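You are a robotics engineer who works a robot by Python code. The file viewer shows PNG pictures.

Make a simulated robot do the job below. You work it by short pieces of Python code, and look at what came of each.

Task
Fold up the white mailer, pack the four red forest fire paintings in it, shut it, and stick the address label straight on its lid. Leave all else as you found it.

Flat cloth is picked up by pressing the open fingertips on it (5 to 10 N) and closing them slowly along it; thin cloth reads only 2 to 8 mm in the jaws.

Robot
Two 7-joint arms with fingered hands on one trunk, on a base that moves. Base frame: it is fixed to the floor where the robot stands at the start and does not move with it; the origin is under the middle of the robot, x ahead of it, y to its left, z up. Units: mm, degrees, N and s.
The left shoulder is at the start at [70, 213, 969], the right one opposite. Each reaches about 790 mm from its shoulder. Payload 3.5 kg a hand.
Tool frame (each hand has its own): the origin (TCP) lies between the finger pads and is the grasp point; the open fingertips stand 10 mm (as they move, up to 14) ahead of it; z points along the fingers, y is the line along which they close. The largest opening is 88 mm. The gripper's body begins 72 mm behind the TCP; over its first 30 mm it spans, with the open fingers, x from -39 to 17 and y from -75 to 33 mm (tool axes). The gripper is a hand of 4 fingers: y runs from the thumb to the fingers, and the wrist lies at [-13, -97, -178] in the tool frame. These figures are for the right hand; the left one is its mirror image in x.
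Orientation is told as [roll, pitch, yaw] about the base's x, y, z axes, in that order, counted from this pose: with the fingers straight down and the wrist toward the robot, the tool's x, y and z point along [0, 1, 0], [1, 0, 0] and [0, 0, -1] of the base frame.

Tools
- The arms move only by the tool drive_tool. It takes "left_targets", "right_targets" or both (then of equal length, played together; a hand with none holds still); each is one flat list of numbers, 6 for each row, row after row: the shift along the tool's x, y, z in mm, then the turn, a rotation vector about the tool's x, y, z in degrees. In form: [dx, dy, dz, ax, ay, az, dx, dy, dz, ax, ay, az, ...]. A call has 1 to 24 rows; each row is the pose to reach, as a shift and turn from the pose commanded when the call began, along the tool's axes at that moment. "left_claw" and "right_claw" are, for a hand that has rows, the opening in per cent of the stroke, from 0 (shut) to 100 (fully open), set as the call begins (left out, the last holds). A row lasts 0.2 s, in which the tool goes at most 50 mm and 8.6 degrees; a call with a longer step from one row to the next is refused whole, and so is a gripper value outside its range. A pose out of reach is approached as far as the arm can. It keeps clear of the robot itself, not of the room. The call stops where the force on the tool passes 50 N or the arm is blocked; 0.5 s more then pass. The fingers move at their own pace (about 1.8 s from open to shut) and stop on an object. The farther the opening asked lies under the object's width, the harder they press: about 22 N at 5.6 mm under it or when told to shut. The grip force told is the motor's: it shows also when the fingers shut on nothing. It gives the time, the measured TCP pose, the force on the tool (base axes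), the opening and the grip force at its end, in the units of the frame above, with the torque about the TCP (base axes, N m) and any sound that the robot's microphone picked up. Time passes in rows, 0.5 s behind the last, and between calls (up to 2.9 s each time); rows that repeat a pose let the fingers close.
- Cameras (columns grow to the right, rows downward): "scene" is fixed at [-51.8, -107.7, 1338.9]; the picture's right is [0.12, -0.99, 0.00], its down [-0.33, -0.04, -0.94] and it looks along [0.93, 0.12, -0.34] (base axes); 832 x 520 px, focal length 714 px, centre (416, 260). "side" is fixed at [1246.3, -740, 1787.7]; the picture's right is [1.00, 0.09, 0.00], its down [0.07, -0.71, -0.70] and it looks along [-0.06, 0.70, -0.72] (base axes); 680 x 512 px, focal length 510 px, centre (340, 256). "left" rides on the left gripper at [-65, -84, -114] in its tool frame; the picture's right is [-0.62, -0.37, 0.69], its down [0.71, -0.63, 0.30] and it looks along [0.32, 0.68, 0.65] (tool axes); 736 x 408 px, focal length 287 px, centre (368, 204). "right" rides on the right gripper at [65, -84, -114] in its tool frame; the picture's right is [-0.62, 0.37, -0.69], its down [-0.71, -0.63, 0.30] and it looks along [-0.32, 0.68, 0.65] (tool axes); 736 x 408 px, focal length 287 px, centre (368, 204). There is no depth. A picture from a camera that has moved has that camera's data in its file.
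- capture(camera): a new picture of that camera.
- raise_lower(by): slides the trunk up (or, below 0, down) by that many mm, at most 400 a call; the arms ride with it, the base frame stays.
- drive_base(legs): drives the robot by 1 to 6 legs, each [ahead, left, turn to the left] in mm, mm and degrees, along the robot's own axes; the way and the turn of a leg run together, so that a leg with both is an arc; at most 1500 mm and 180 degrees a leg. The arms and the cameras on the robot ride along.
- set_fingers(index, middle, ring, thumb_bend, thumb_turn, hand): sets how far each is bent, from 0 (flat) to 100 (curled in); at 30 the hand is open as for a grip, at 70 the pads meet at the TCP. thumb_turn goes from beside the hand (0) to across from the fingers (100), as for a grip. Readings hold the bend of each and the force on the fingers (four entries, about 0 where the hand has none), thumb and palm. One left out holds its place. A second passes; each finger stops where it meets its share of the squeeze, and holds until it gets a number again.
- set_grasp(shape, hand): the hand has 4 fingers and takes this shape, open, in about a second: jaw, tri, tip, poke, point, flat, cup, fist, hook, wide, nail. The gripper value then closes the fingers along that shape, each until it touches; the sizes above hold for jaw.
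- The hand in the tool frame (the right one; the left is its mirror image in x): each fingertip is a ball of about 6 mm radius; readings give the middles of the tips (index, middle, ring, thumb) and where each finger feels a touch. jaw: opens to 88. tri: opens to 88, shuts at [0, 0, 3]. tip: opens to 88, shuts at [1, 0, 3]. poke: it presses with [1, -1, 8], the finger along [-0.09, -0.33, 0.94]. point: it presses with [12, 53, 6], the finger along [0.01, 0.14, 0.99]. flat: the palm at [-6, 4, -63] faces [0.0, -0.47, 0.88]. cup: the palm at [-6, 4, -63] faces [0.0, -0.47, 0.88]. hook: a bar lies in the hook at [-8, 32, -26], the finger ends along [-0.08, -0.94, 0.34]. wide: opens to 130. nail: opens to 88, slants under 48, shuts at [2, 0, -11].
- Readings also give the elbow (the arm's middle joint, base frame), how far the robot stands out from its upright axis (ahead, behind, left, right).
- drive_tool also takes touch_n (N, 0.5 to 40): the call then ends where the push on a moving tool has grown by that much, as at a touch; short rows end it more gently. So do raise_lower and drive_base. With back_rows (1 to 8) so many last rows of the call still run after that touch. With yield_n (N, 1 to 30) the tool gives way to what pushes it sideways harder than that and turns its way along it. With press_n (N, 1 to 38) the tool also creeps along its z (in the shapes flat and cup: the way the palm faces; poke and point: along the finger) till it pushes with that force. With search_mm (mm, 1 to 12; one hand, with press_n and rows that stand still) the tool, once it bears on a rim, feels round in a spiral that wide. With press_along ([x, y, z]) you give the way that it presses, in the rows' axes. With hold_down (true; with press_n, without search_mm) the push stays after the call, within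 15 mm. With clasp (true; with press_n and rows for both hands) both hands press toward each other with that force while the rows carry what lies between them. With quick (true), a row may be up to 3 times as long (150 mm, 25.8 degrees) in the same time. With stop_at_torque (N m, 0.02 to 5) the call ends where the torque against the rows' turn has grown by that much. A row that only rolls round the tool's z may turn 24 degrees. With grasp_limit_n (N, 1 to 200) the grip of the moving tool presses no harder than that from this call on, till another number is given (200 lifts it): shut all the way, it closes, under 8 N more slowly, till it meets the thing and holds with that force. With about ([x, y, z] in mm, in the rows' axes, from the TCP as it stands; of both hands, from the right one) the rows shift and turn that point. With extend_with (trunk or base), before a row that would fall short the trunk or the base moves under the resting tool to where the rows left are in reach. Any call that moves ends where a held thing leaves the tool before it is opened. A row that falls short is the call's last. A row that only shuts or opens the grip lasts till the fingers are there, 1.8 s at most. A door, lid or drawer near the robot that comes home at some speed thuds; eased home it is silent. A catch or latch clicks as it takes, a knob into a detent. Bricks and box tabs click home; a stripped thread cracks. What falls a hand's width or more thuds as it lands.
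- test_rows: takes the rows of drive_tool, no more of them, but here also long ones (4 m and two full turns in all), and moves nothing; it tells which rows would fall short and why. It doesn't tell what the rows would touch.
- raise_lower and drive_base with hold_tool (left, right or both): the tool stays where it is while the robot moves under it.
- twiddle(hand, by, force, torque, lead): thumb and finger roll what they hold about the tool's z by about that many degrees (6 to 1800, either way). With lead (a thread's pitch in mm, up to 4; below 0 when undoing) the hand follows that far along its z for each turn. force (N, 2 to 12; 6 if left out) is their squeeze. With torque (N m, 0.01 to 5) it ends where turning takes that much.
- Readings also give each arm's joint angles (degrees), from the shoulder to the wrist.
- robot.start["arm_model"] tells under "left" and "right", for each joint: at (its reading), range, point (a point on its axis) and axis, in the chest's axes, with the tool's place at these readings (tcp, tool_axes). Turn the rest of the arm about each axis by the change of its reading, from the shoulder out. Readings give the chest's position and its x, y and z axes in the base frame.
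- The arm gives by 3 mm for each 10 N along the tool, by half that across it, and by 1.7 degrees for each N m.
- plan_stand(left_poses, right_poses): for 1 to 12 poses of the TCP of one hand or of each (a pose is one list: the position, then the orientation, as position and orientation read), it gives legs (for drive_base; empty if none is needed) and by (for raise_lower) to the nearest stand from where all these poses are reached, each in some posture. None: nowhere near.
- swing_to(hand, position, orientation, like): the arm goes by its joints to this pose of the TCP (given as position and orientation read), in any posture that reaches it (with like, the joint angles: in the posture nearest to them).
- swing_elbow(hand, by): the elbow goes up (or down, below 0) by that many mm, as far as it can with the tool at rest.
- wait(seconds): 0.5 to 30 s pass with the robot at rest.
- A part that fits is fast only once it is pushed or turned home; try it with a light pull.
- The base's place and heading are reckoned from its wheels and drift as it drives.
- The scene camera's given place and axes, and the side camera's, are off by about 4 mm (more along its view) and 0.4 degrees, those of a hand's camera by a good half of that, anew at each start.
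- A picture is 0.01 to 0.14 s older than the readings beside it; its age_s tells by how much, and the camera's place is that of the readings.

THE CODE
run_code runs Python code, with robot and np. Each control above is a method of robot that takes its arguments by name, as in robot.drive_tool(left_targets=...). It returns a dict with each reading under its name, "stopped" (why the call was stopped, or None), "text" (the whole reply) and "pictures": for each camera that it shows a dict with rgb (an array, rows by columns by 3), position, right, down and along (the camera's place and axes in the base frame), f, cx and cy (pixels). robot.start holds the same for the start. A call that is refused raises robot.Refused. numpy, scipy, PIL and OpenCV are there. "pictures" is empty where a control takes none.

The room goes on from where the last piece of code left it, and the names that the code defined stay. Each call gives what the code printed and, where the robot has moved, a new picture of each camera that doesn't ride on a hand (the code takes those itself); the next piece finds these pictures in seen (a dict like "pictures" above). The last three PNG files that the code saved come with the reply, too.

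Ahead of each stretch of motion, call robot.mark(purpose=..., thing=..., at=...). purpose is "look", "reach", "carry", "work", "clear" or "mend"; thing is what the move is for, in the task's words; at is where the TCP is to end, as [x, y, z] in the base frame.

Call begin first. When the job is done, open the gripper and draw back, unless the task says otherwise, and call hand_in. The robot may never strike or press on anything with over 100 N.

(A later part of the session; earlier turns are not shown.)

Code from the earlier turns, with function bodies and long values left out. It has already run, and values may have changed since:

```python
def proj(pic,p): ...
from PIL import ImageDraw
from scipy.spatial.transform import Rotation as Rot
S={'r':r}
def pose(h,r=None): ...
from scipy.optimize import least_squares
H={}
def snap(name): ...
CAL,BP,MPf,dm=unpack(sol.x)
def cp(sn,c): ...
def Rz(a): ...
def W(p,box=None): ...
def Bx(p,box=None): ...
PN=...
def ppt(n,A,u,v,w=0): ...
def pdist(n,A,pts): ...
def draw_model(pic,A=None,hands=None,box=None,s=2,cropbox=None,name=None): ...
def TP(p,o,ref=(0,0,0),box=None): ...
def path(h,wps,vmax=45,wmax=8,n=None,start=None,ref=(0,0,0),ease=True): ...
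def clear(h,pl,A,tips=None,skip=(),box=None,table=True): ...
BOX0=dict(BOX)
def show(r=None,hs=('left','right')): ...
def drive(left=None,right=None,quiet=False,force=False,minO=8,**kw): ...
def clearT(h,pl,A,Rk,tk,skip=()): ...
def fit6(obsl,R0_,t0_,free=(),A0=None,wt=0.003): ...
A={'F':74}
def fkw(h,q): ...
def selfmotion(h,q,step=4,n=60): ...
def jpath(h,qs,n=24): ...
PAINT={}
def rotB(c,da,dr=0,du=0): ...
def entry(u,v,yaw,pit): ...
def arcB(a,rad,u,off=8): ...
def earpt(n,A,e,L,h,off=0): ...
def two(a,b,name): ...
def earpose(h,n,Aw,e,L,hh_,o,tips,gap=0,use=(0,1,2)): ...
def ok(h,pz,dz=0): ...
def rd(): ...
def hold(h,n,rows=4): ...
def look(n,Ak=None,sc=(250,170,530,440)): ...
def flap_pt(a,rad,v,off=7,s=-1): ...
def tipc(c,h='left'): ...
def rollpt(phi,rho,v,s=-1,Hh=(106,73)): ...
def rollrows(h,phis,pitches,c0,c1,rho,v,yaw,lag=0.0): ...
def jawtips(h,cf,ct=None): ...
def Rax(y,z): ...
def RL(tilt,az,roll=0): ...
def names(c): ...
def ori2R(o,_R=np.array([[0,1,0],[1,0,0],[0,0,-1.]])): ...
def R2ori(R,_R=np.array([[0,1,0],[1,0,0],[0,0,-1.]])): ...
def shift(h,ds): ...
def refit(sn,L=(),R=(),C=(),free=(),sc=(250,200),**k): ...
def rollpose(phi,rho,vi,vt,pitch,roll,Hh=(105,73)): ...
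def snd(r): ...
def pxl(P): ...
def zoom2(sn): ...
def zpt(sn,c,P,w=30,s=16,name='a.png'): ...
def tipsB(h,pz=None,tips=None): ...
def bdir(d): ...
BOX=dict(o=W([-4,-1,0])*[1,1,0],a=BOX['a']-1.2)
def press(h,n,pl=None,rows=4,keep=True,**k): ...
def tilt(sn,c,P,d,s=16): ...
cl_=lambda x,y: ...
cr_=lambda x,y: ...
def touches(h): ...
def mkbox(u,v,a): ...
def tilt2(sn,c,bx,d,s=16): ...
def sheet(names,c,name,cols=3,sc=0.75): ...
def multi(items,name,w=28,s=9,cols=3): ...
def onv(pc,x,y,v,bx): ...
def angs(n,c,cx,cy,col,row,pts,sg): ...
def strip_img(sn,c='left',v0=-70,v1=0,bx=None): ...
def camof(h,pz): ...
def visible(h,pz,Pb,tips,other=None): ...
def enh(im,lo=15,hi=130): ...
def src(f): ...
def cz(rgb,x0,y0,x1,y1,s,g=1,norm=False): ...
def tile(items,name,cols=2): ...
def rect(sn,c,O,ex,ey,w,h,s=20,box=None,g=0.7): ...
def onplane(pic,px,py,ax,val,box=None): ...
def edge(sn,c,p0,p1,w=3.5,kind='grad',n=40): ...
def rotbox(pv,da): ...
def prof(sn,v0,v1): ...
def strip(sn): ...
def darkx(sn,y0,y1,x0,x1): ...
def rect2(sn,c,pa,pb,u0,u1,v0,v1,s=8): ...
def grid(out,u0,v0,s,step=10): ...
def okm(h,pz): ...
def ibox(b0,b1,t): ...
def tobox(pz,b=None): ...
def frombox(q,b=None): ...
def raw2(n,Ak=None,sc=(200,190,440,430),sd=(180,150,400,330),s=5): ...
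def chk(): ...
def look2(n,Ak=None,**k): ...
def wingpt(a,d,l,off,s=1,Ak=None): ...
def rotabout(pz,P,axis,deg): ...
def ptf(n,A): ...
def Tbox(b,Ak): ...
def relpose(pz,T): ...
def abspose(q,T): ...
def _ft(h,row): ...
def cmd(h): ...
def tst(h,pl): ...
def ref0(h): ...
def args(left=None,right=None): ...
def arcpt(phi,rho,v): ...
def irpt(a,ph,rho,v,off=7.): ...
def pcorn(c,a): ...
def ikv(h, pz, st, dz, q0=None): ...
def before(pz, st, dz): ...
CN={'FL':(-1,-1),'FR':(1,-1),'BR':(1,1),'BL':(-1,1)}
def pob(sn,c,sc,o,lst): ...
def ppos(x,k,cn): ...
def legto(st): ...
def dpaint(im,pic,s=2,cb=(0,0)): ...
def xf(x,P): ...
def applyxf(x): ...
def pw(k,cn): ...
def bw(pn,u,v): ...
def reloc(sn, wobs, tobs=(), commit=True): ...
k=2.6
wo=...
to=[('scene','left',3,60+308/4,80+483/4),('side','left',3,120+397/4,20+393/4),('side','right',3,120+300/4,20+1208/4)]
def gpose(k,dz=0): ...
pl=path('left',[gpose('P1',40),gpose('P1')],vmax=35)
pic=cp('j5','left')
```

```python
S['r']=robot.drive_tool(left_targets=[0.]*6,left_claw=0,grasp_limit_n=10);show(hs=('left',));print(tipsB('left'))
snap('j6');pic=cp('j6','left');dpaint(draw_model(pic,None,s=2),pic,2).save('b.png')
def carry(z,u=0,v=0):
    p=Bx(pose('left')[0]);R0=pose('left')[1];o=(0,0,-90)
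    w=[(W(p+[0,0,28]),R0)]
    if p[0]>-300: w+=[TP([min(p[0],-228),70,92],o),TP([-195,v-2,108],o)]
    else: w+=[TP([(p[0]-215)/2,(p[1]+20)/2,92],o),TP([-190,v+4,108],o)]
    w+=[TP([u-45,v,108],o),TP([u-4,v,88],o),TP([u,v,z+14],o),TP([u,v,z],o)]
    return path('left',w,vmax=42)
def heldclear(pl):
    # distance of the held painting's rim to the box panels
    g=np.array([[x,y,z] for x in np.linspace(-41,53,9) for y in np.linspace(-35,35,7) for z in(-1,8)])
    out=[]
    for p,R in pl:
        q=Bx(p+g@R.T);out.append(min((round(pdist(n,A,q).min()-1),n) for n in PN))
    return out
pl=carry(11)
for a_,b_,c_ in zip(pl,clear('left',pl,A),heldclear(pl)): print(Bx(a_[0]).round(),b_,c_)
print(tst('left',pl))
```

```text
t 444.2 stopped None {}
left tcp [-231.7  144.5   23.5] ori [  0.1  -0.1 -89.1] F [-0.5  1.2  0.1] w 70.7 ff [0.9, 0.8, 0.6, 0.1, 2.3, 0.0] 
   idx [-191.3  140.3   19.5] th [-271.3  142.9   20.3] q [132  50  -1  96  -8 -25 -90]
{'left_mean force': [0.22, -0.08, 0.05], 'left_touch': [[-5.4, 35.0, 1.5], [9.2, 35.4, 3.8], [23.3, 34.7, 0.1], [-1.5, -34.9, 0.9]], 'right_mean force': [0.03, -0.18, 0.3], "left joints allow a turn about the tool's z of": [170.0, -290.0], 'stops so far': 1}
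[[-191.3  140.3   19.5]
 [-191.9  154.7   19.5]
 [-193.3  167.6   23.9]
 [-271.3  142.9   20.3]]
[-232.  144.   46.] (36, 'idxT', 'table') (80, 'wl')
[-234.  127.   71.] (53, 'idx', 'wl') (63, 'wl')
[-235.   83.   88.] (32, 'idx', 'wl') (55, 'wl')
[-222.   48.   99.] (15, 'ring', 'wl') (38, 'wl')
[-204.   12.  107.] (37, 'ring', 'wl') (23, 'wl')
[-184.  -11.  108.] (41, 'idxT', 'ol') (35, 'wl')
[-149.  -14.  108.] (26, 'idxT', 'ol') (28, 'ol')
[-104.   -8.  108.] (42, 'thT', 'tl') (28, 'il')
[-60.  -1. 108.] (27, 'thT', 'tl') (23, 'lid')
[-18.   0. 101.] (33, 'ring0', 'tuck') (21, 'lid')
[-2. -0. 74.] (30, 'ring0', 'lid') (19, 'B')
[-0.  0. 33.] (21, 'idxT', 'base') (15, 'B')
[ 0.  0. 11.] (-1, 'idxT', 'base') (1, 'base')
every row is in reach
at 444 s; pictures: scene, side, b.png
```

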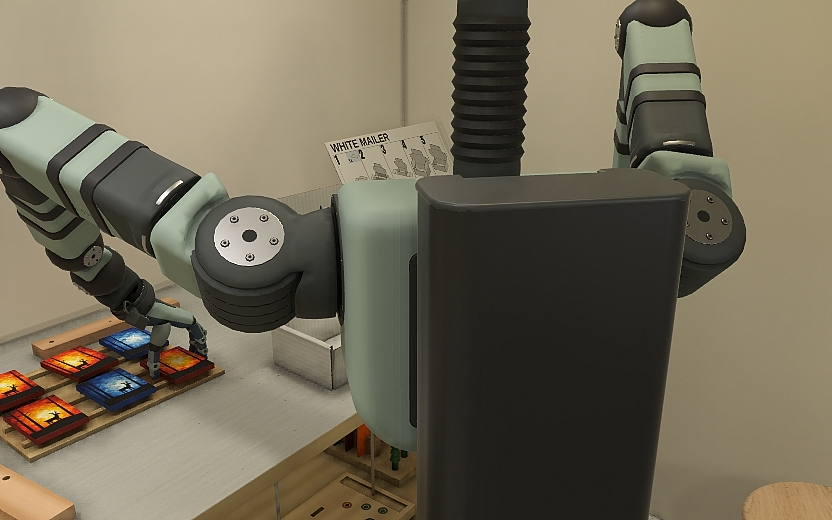

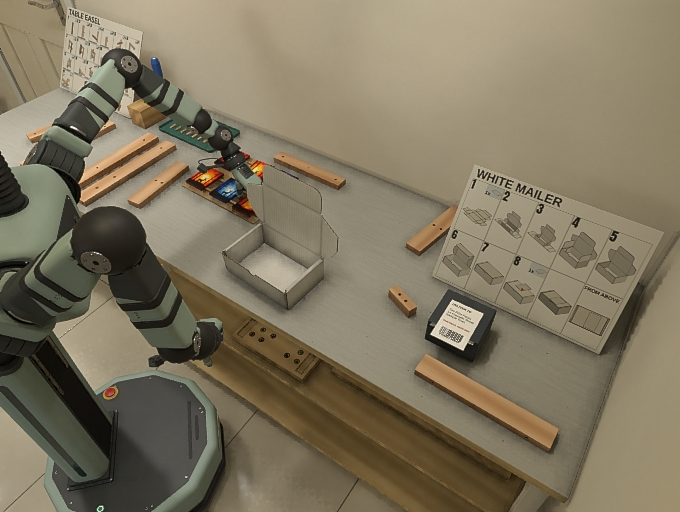

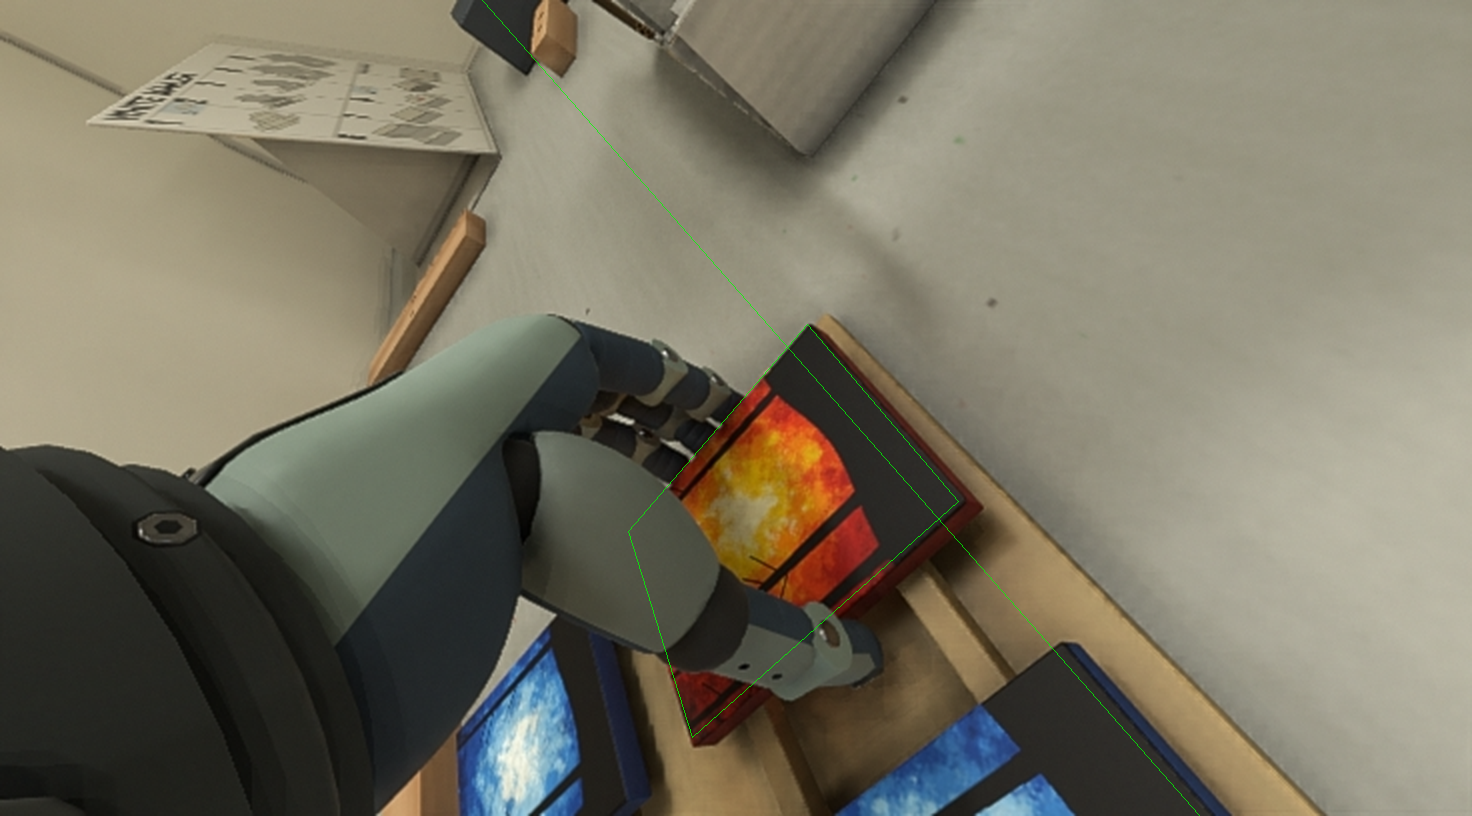

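```python
def carry(z,u=0,v=-1):
    p=Bx(pose('left')[0]);R0=pose('left')[1];o=(0,0,-90)
    w=[(W(p+[0,0,28]),R0)]
    if p[0]>-300: w+=[TP([min(p[0]-8,-238),62,92],o),TP([-205,v-8,108],o)]
    else: w+=[TP([(p[0]-215)/2-10,(p[1]+10)/2-5,92],o),TP([-195,v-2,108],o)]
    w+=[TP([u-45,v-3,108],o),TP([u-4,v,88],o),TP([u,v,z+14],o),TP([u,v,z],o)]
    pl=path('left',w[:-1],vmax=42);return pl+[w[-1]]
pl=carry(12)
print(min(clear('left',pl[:-1],A)),min(heldclear(pl[:-1])))
robot.mark(purpose='carry',thing='red forest fire painting',at=list(map(float,pl[-1][0])))
r=drive(left=pl,minO=-99)
snap('j7');pic=cp('j7','left');draw_model(pic,A,s=2,name='b.png')
```

```text
(14, 'idxT', 'base') (15, 'B')
t 447.9 stopped None {}
left tcp [ 0.2  1.  13.9] ori [ -0.1   0.1 -90. ] F [ 0.7 -1.   0.2] w 67.7 ff [4.7, 3.7, 1.3, 0.1, 8.5, 0.1] 
   idx [39.  -3.6  9.7] th [-38.7   1.5  11.8] q [118  17  23 103  -3   2 -60]
{'left_touch': [[-4.7, 34.3, 3.8], [8.9, 37.7, 6.1], [23.8, 35.2, -0.1], [0.1, -35.3, 1.2]], "left joints allow a turn about the tool's z of": [200.0, -140.0], 'stops so far': 1}
at 448 s; pictures: scene, side, b.png
```

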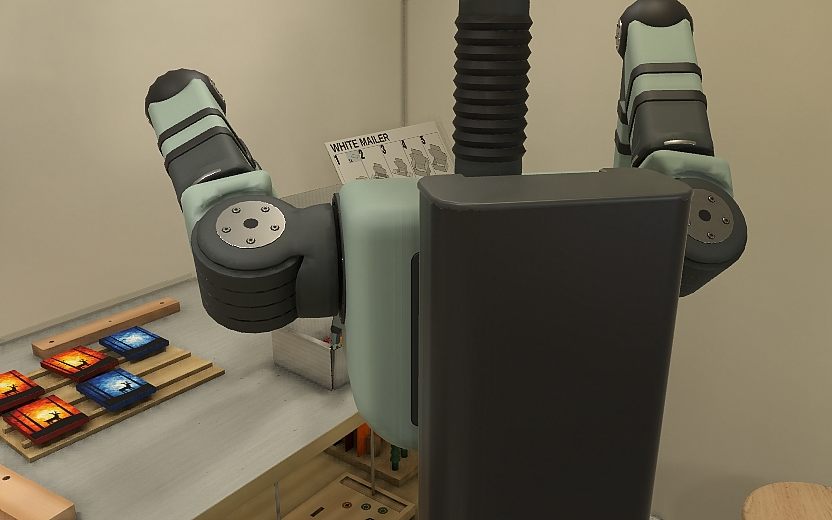

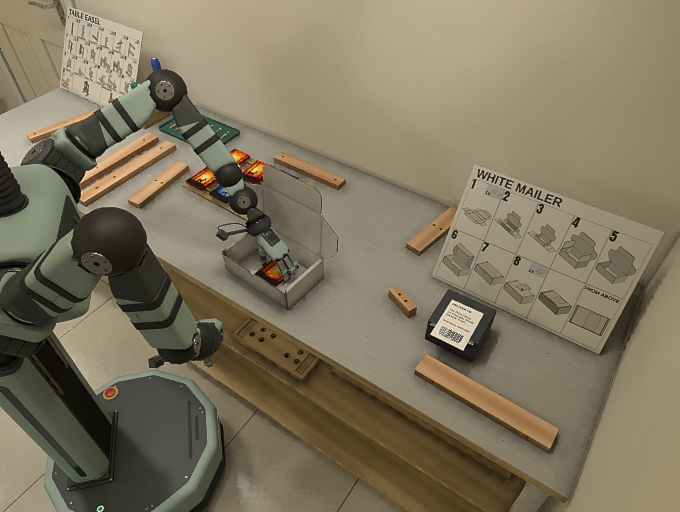

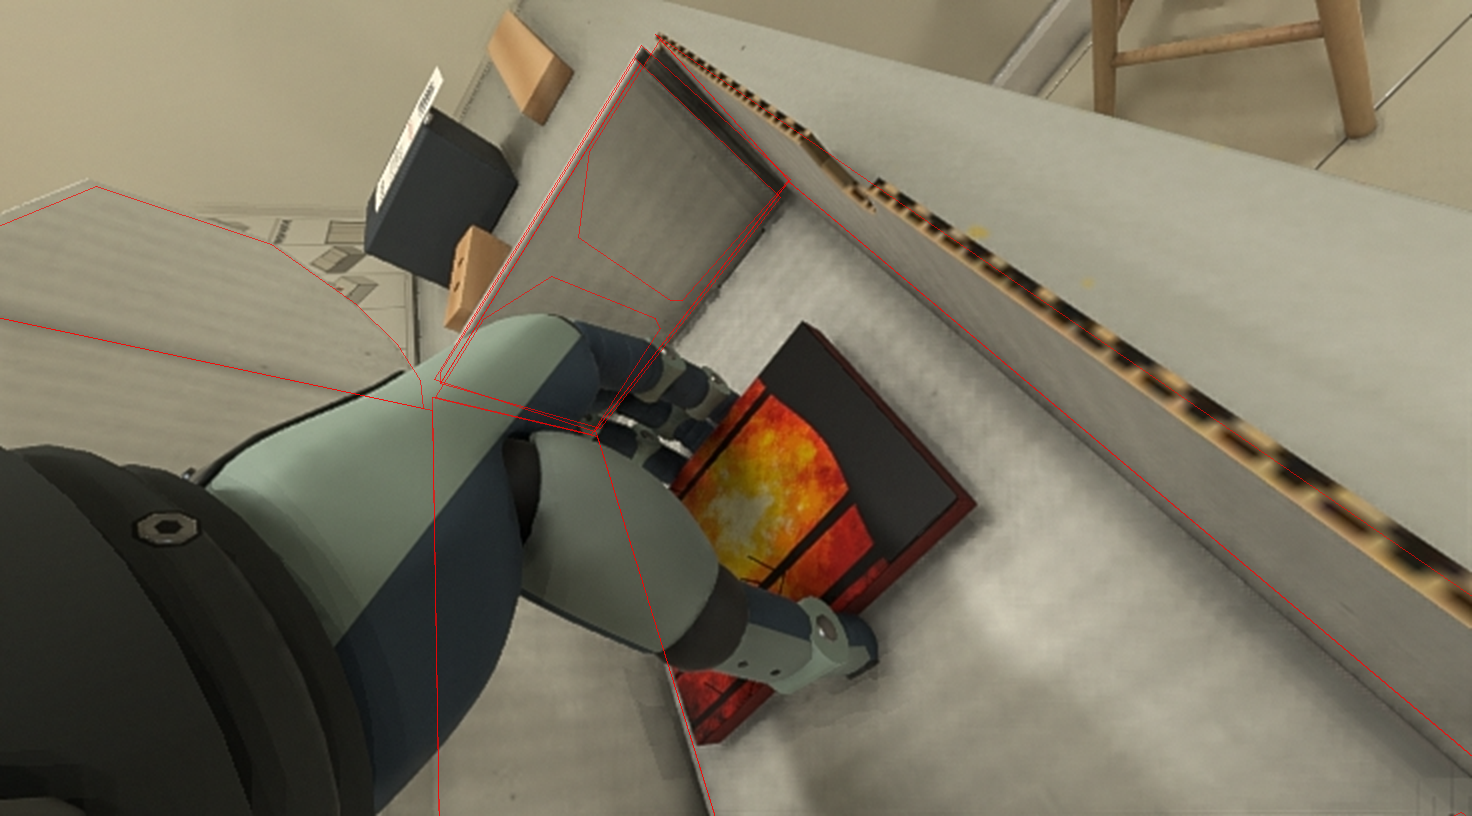

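```python
r=drive(left=shift('left',[[0,0,-2.5]]),minO=-99)
robot.mark(purpose='clear',thing='red forest fire painting',at=list(map(float,pose('left')[0])))
S['r']=robot.drive_tool(left_targets=[0.]*6,left_claw=96);show(hs=('left',))
def fetch(k,dz=45):
    p=Bx(pose('left')[0]);o=(0,0,-90);g=gpose(k,dz);q=Bx(g[0])
    w=[TP([p[0]-4,p[1],88],o),TP([p[0]-45,p[1]-3,108],o),TP([-200,-6,106],o),TP([(q[0]-215)/2-15,(q[1]+10)/2-10,92],o),g]
    return path('left',w,vmax=46)
pl=fetch('P2');print(min(clear('left',pl,A)),tst('left',pl))
robot.mark(purpose='reach',thing='red forest fire painting',at=list(map(float,gpose('P2')[0])))
assert min(clear('left',pl,A))[0]>10
r=drive(left=pl,minO=-99)
def dpaint(im,pic,s=2,cb=(0,0)):
    d=ImageDraw.Draw(im,'RGBA')
    for k,(c_,a_) in PAINT.items():
        Q=W(np.array(c_)+np.array([[-34.6,-46.6,0],[34.6,-46.6,0],[34.6,46.6,0],[-34.6,46.6,0]])@Rz(a_).T,BOX0)
        if ((Q-pic['position'])@pic['along']).min()<5: continue
        uv=(proj(pic,Q)-cb[:2])*s
        d.line([tuple(x) for x in np.r_[uv,uv[:1]]],fill=(0,255,0,200))
    return im
snap('j8');pic=cp('j8','left');dpaint(draw_model(pic,None,s=2),pic,2).save('b.png')
```

```text
t 448.3 stopped None {}
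left tcp [ 0.2  1.3 13.5] ori [ -0.1  -0.1 -90.1] F [ 0.1 -0.4  3.9] w 67.7 ff [4.7, 7.3, 1.4, 0.1, 8.6, 0.1] 
   idx [39.  -3.4  9.4] th [-38.7   1.9  11.3] q [118  17  23 102  -4   2 -60]
{'left_touch': [[-4.8, 35.2, 4.2], [8.0, 38.3, 8.2], [22.7, 34.9, -0.1], [-0.6, -35.0, 1.6]], "left joints allow a turn about the tool's z of": [200.0, -140.0], 'stops so far': 1}
t 450.1 stopped None {}
left tcp [ 0.1  1.3 13.5] ori [ -0.1  -0.1 -90.1] F [-0.5 -0.2  0.5] w 81.0 ff [0.0, 0.4, 0.0, 0.1, 0.0, 0.1] 
   idx [48.1 -3.2 10.4] th [-48.    0.8  11.5] q [118  17  23 103  -4   2 -60]
{'left_mean force': [0.09, 0.0, 0.36], 'left_touch': [None, [5.5, 50.9, 9.7], None, None], 'right_mean force': [0.14, 0.23, -0.2], "left joints allow a turn about the tool's z of": [200.0, -140.0], 'stops so far': 1}
(26, 'idxT', 'ol') every row is in reach
t 454.0 stopped None {}
left tcp [-436.3  139.9   68.6] ori [  0.1  -0.1 -86.6] F [ 0.5 -0.2  0.4] w 81.1 ff [0.1, 0.0, 0.0, 0.1, 0.0, 0.0] 
   idx [-388.1  138.4   65.4] th [-484.3  136.6   66.6] q [153  51 -50  91 -39 -42 -89]
{"left joints allow a turn about the tool's z of": [130.0, -320.0], 'stops so far': 1}
at 454 s; pictures: scene, side, b.png
```

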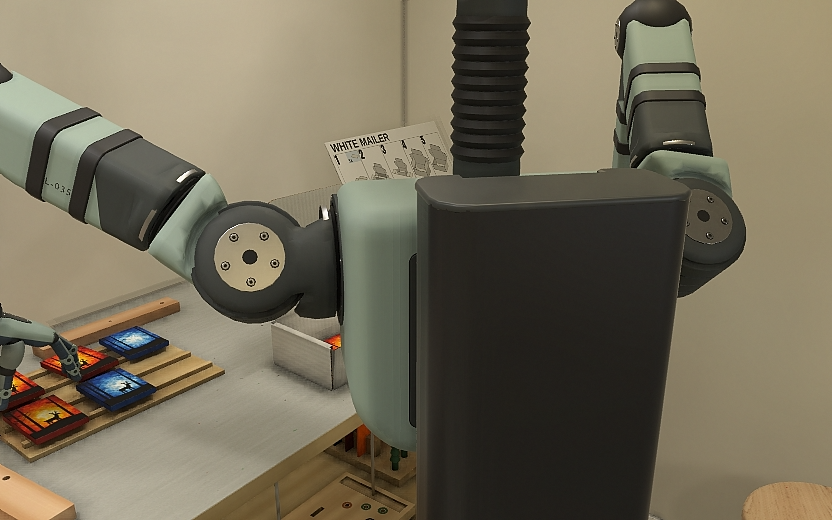

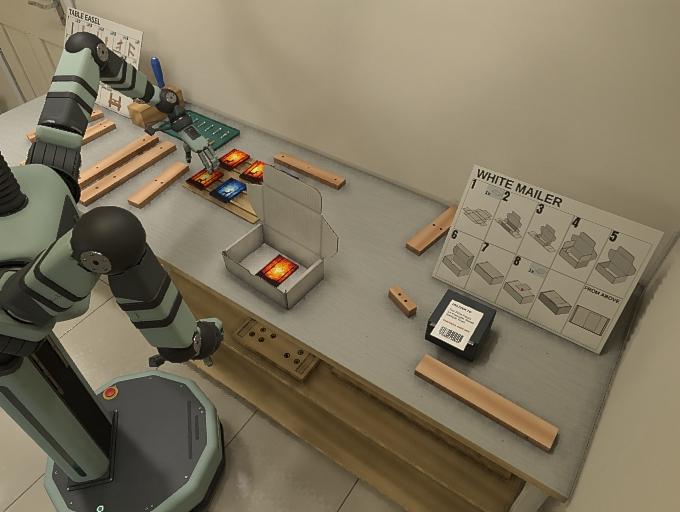

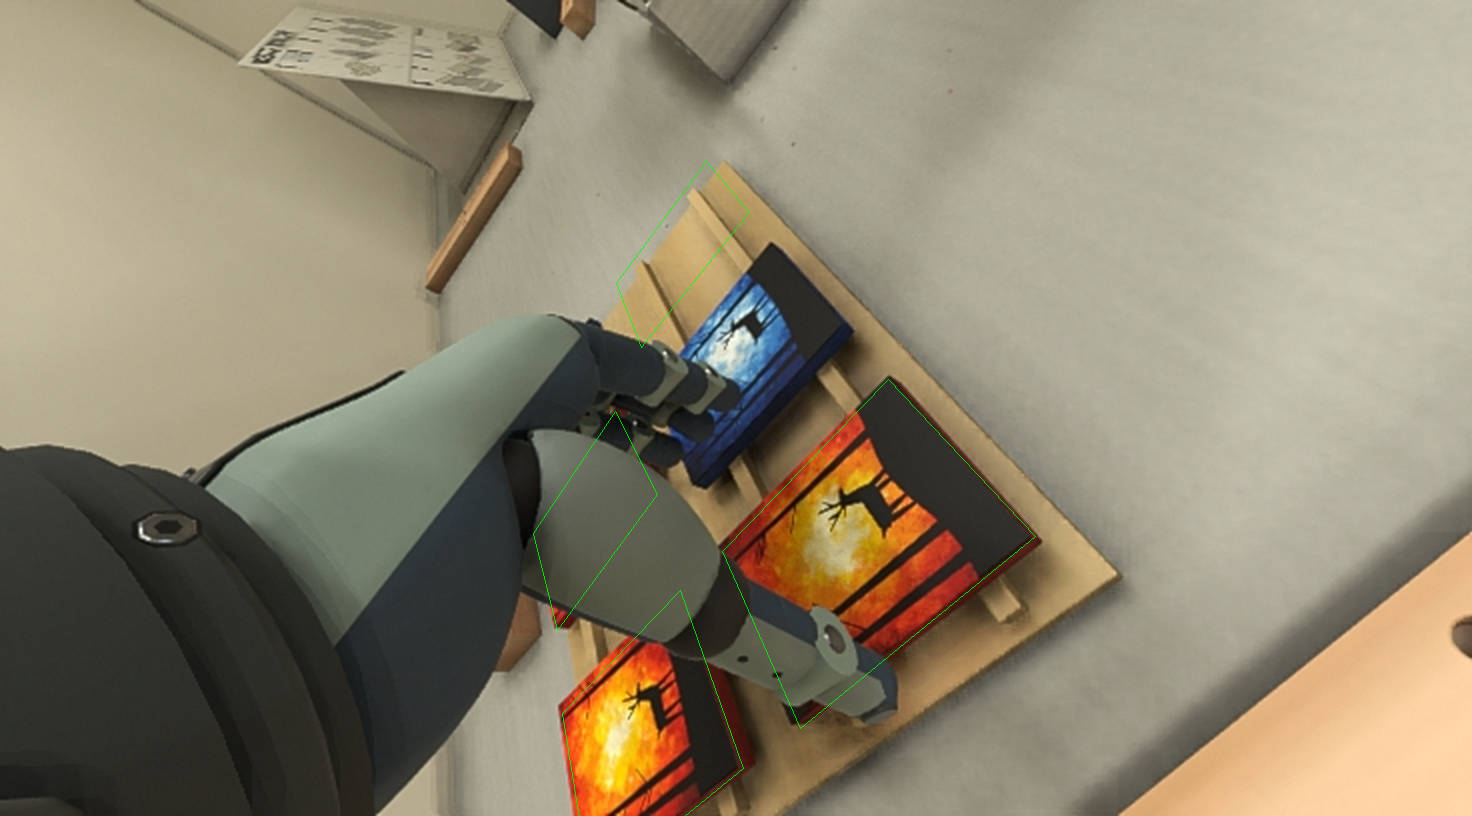

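```python
PAINT['P2']=(PAINT['P2'][0]+[1.2,0,0],PAINT['P2'][1])
def pick(k):
    r=drive(left=path('left',[gpose(k,-.3)],vmax=25),minO=-99,quiet=True)
    S['r']=robot.drive_tool(left_targets=[0.]*6,left_claw=0,grasp_limit_n=8);show(hs=('left',));print(tipsB('left').round(1).tolist())
pick('P2')
snap('j9');pic=cp('j9','left');dpaint(draw_model(pic,None,s=2),pic,2).save('b.png')
pl=carry(20,v=0);print(min(clear('left',pl[:-1],A)),min(heldclear(pl[:-1])),tst('left',pl))
```

```text
t 456.0 stopped None {}
left tcp [-432.7  140.6   23.1] ori [  0.1  -0.1 -86.6] F [ 0.3 -0.1 -0.5] w 69.7 ff [0.0, 0.2, 1.7, 0.0, 2.2, 0.0] 
   idx [-392.4  138.4   18.8] th [-474.6  137.8   19.7] q [145  56 -44  89 -37 -38 -93]
{'left_mean force': [-0.07, -0.24, -0.01], 'left_touch': [None, None, [22.9, 33.9, -0.4], [0.1, -35.6, 0.3]], 'right_mean force': [0.13, 0.03, -0.14], "left joints allow a turn about the tool's z of": [140.0, -330.0], 'stops so far': 1}
[[-392.4, 138.4, 18.8], [-394.8, 151.9, 19.8], [-396.7, 165.7, 23.2], [-474.6, 137.8, 19.7]]
(22, 'idxT', 'base') (15, 'B') every row is in reach
at 456 s; pictures: scene, side, b.png
```

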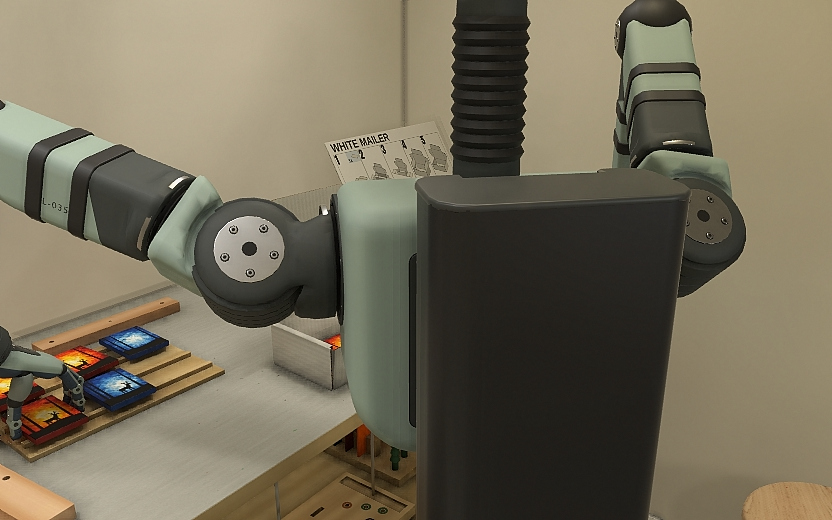

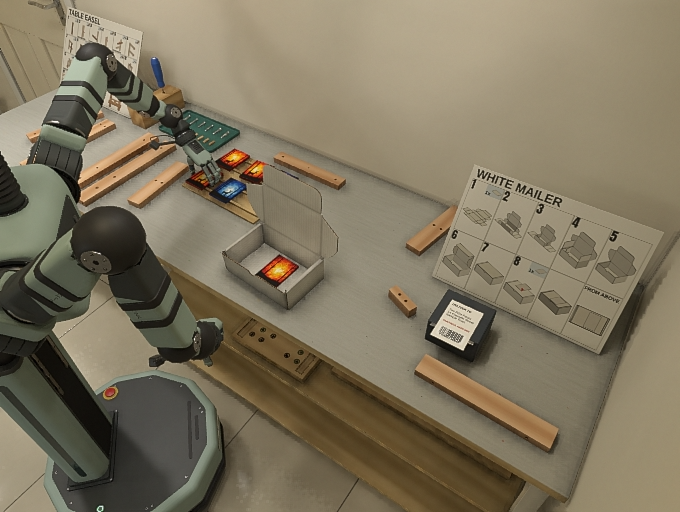

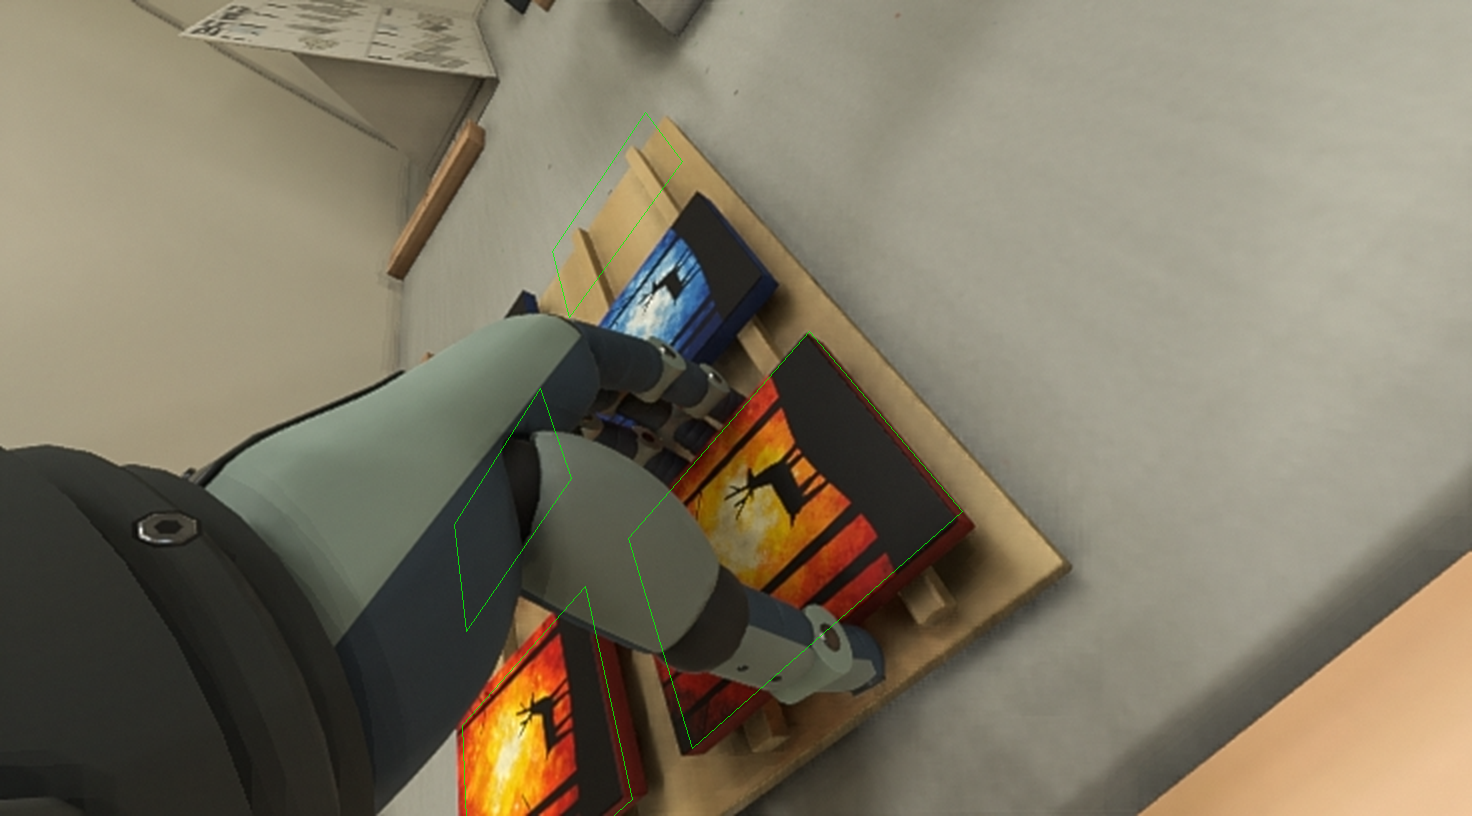

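```python
def deliver(z):
    p0,R0=pose('left')
    pl=[(p0+[0,0,.5],R0),(p0+[0,0,2],R0),(p0+[0,0,7],R0)]+carry(z,v=-1)
    assert min(clear('left',pl[:-1],A))[0]>10 and min(heldclear(pl[:-1]))[0]>10
    robot.mark(purpose='carry',thing='red forest fire painting',at=list(map(float,pl[-1][0])))
    return drive(left=pl,minO=-99)
r=deliver(19.3)
snap('k0');pic=cp('k0','left');draw_model(pic,None,s=2,name='b.png')
```

```text
t 460.6 stopped None {}
left tcp [ 1.  -0.4 18.7] ori [ -0.4   0.1 -89.7] F [ 0.4 -0.3  0.8] w 68.1 ff [3.3, 1.7, 1.8, 0.0, 6.5, 0.0] 
   idx [39.3 -5.6 14.3] th [-38.   -1.8  15.1] q [123   1   4 102 -24   4 -47]
{'left_touch': [[-4.2, 33.6, 3.5], [8.5, 33.4, 3.3], [23.1, 34.3, -0.3], [-1.5, -35.7, 1.1]], "left joints allow a turn about the tool's z of": [190.0, -100.0], 'stops so far': 1}
at 461 s; pictures: scene, side, b.png
```

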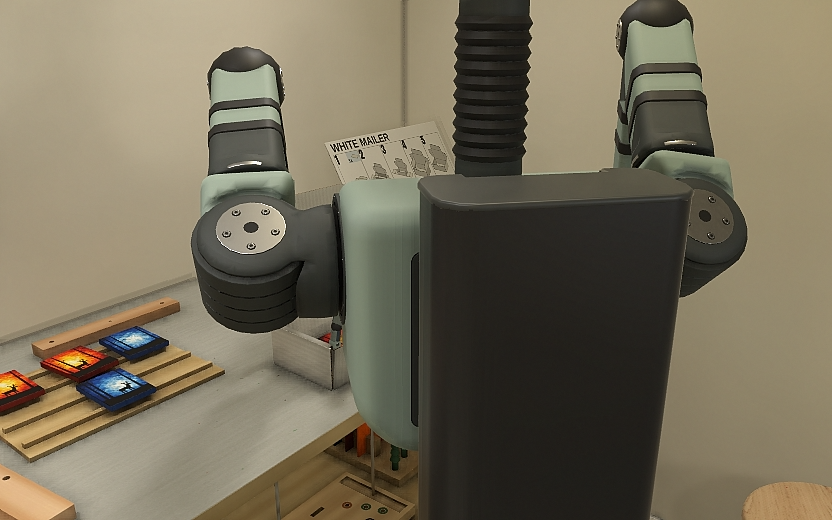

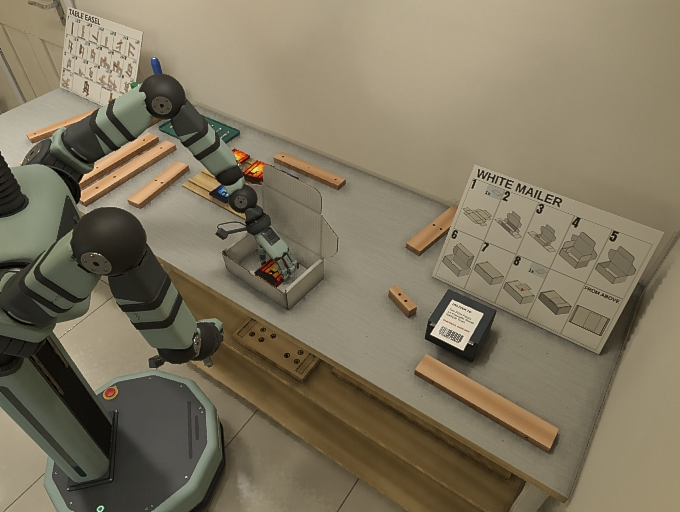

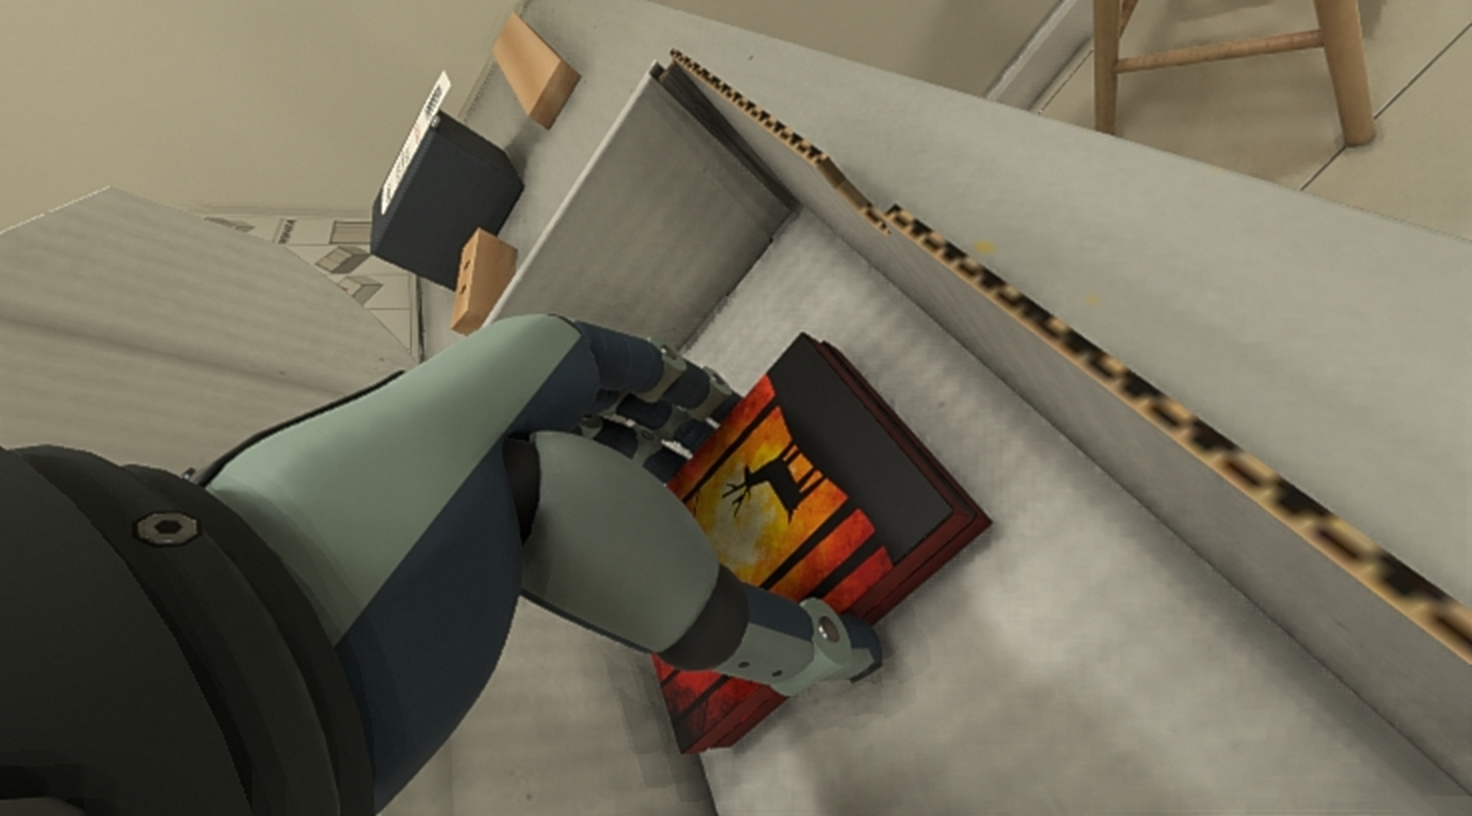

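```python
def release_fetch(k):
    robot.mark(purpose='clear',thing='red forest fire painting',at=list(map(float,pose('left')[0])))
    S['r']=robot.drive_tool(left_targets=[0.]*6,left_claw=96);show(hs=('left',))
    pl=fetch(k);print(min(clear('left',pl,A)),tst('left',pl))
    robot.mark(purpose='reach',thing='red forest fire painting',at=list(map(float,gpose(k)[0])))
    assert min(clear('left',pl,A))[0]>10
    return drive(left=pl,minO=-99)
PAINT['P4']=(PAINT['P4'][0]+[1.2,1,0],PAINT['P4'][1])
r=release_fetch('P4')
snap('k1');pic=cp('k1','left');dpaint(draw_model(pic,None,s=2),pic,2).save('b.png')
```

```text
t 466.4 stopped None {}
left tcp [ 0.3 -0.7 17.7] ori [ -0.5   0.2 -89.7] F [-0.4  0.1 -0.4] w 79.5 ff [0.0, 0.0, 0.0, 0.1, 0.1, 0.0] 
   idx [48.1 -5.5 15.3] th [-48.1  -0.9  15.9] q [123   1   4 102 -24   4 -47]
{'left_mean force': [-0.13, -0.03, 0.04], 'right_mean force': [-0.04, -0.1, 0.05], "left joints allow a turn about the tool's z of": [190.0, -100.0], 'stops so far': 1}
(27, 'midT', 'ol') every row is in reach
t 470.8 stopped None {}
left tcp [-437.7  262.4   68.9] ori [  0.1   0.  -86.9] F [-0.6  0.1 -1.1] w 79.5 ff [0.1, 0.1, 0.0, 0.1, 0.1, 0.1] 
   idx [-389.7  260.    66.7] th [-486.   259.9   67. ] q [118  65  -2  45 -31 -67 -80]
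{"left joints allow a turn about the tool's z of": [20.0, -210.0], 'stops so far': 1}
at 471 s; pictures: scene, side, b.png
```

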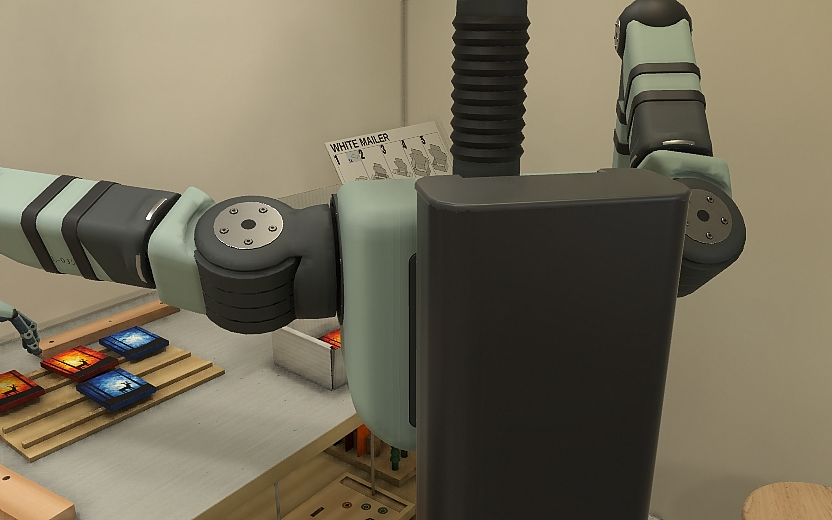

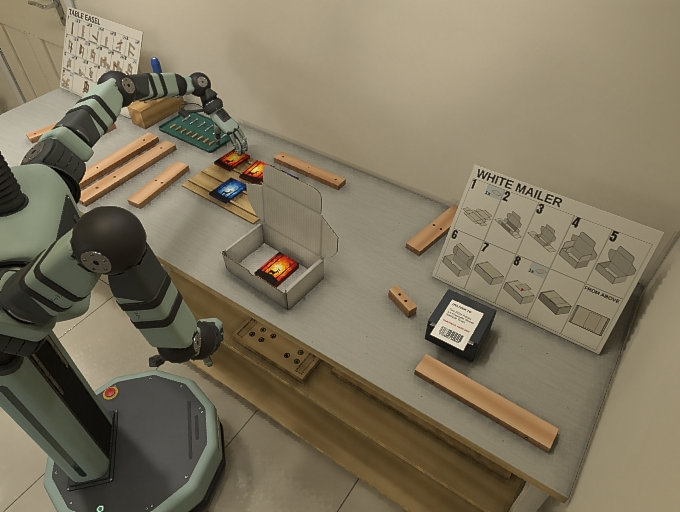

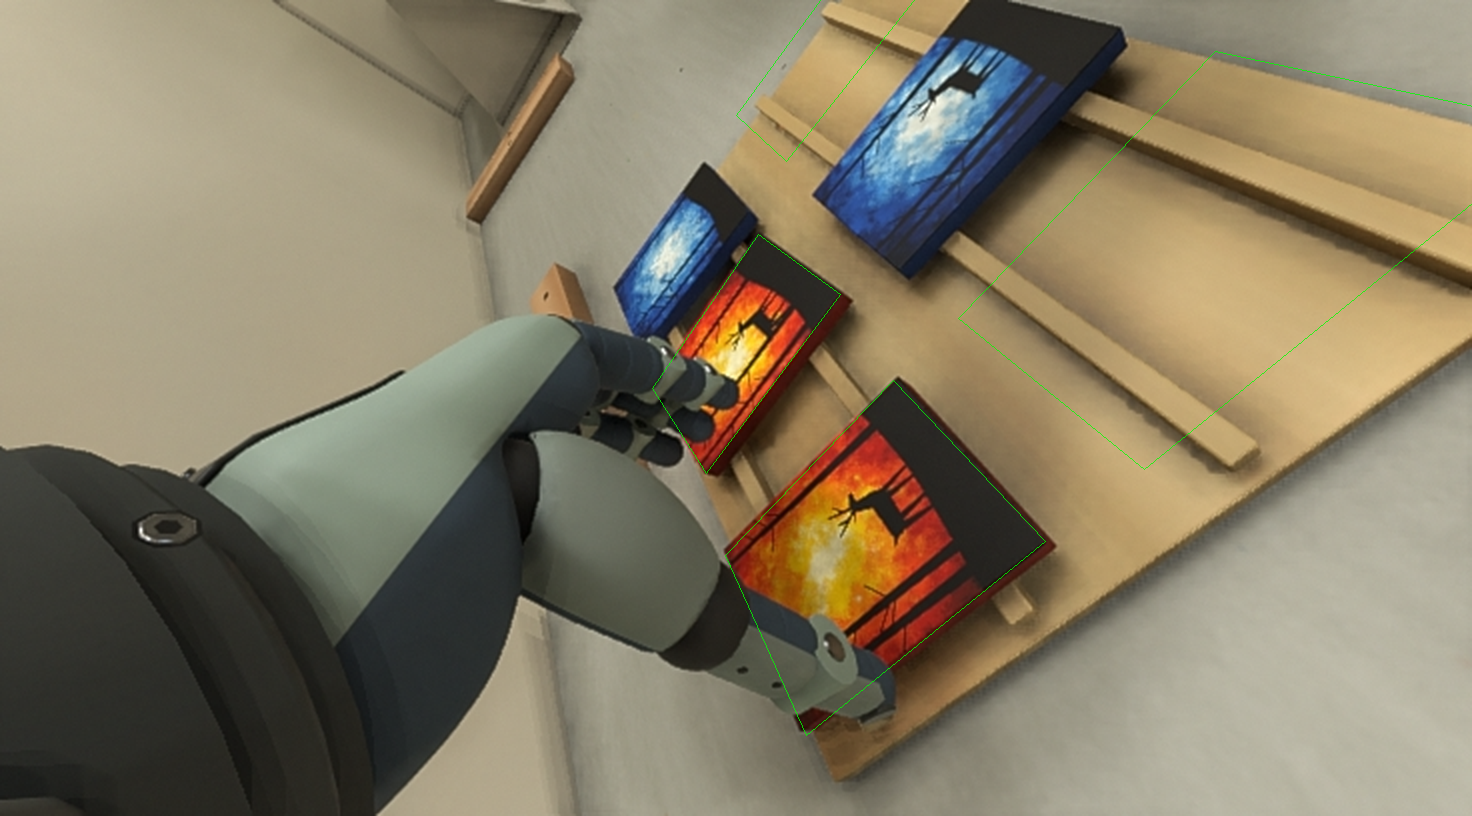

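```python
pick('P4')
r=S['r'];assert 66<r['left_width']<73 and r['left_finger forces'][4]>1
r=deliver(27.2)
snap('k2');pic=cp('k2','left');draw_model(pic,None,s=2,name='b.png')
```

```text
t 472.8 stopped None {}
left tcp [-439.9  261.3   21.2] ori [  0.2   0.  -86.3] F [-0.2 -0.4 -0.2] w 69.6 ff [0.1, 0.6, 0.9, 0.1, 1.4, 0.0] 
   idx [-399.1  259.    17.8] th [-483.5  258.6   19.8] q [103  66  12  41 -28 -65 -85]
{'left_mean force': [-0.05, 0.14, 0.2], 'left_touch': [None, [9.7, 33.2, 3.8], [23.1, 32.9, 0.6], [-0.1, -38.4, -1.3]], 'right_mean force': [-0.27, 0.17, -0.1], "left joints allow a turn about the tool's z of": [10.0, -180.0], 'stops so far': 1}
[[-399.1, 259.0, 17.8], [-403.0, 273.2, 18.4], [-403.2, 286.8, 21.0], [-483.5, 258.6, 19.8]]
t 478.4 stopped None {}
left tcp [-1.5 -2.5 28.4] ori [ -0.1   0.1 -89.9] F [0.3 0.1 0.3] w 69.6 ff [2.8, 2.4, 1.4, 0.1, 6.2, 0.0] 
   idx [36.5 -7.5 24.5] th [-42.   -2.1  25.5] q [125   0   3 104 -25   4 -46]
{'left_touch': [[-5.1, 35.8, 4.9], [8.5, 34.7, 4.2], [23.1, 34.8, 1.0], [0.1, -34.6, 0.9]], "left joints allow a turn about the tool's z of": [190.0, -80.0], 'stops so far': 1}
at 478 s; pictures: scene, side, b.png
```

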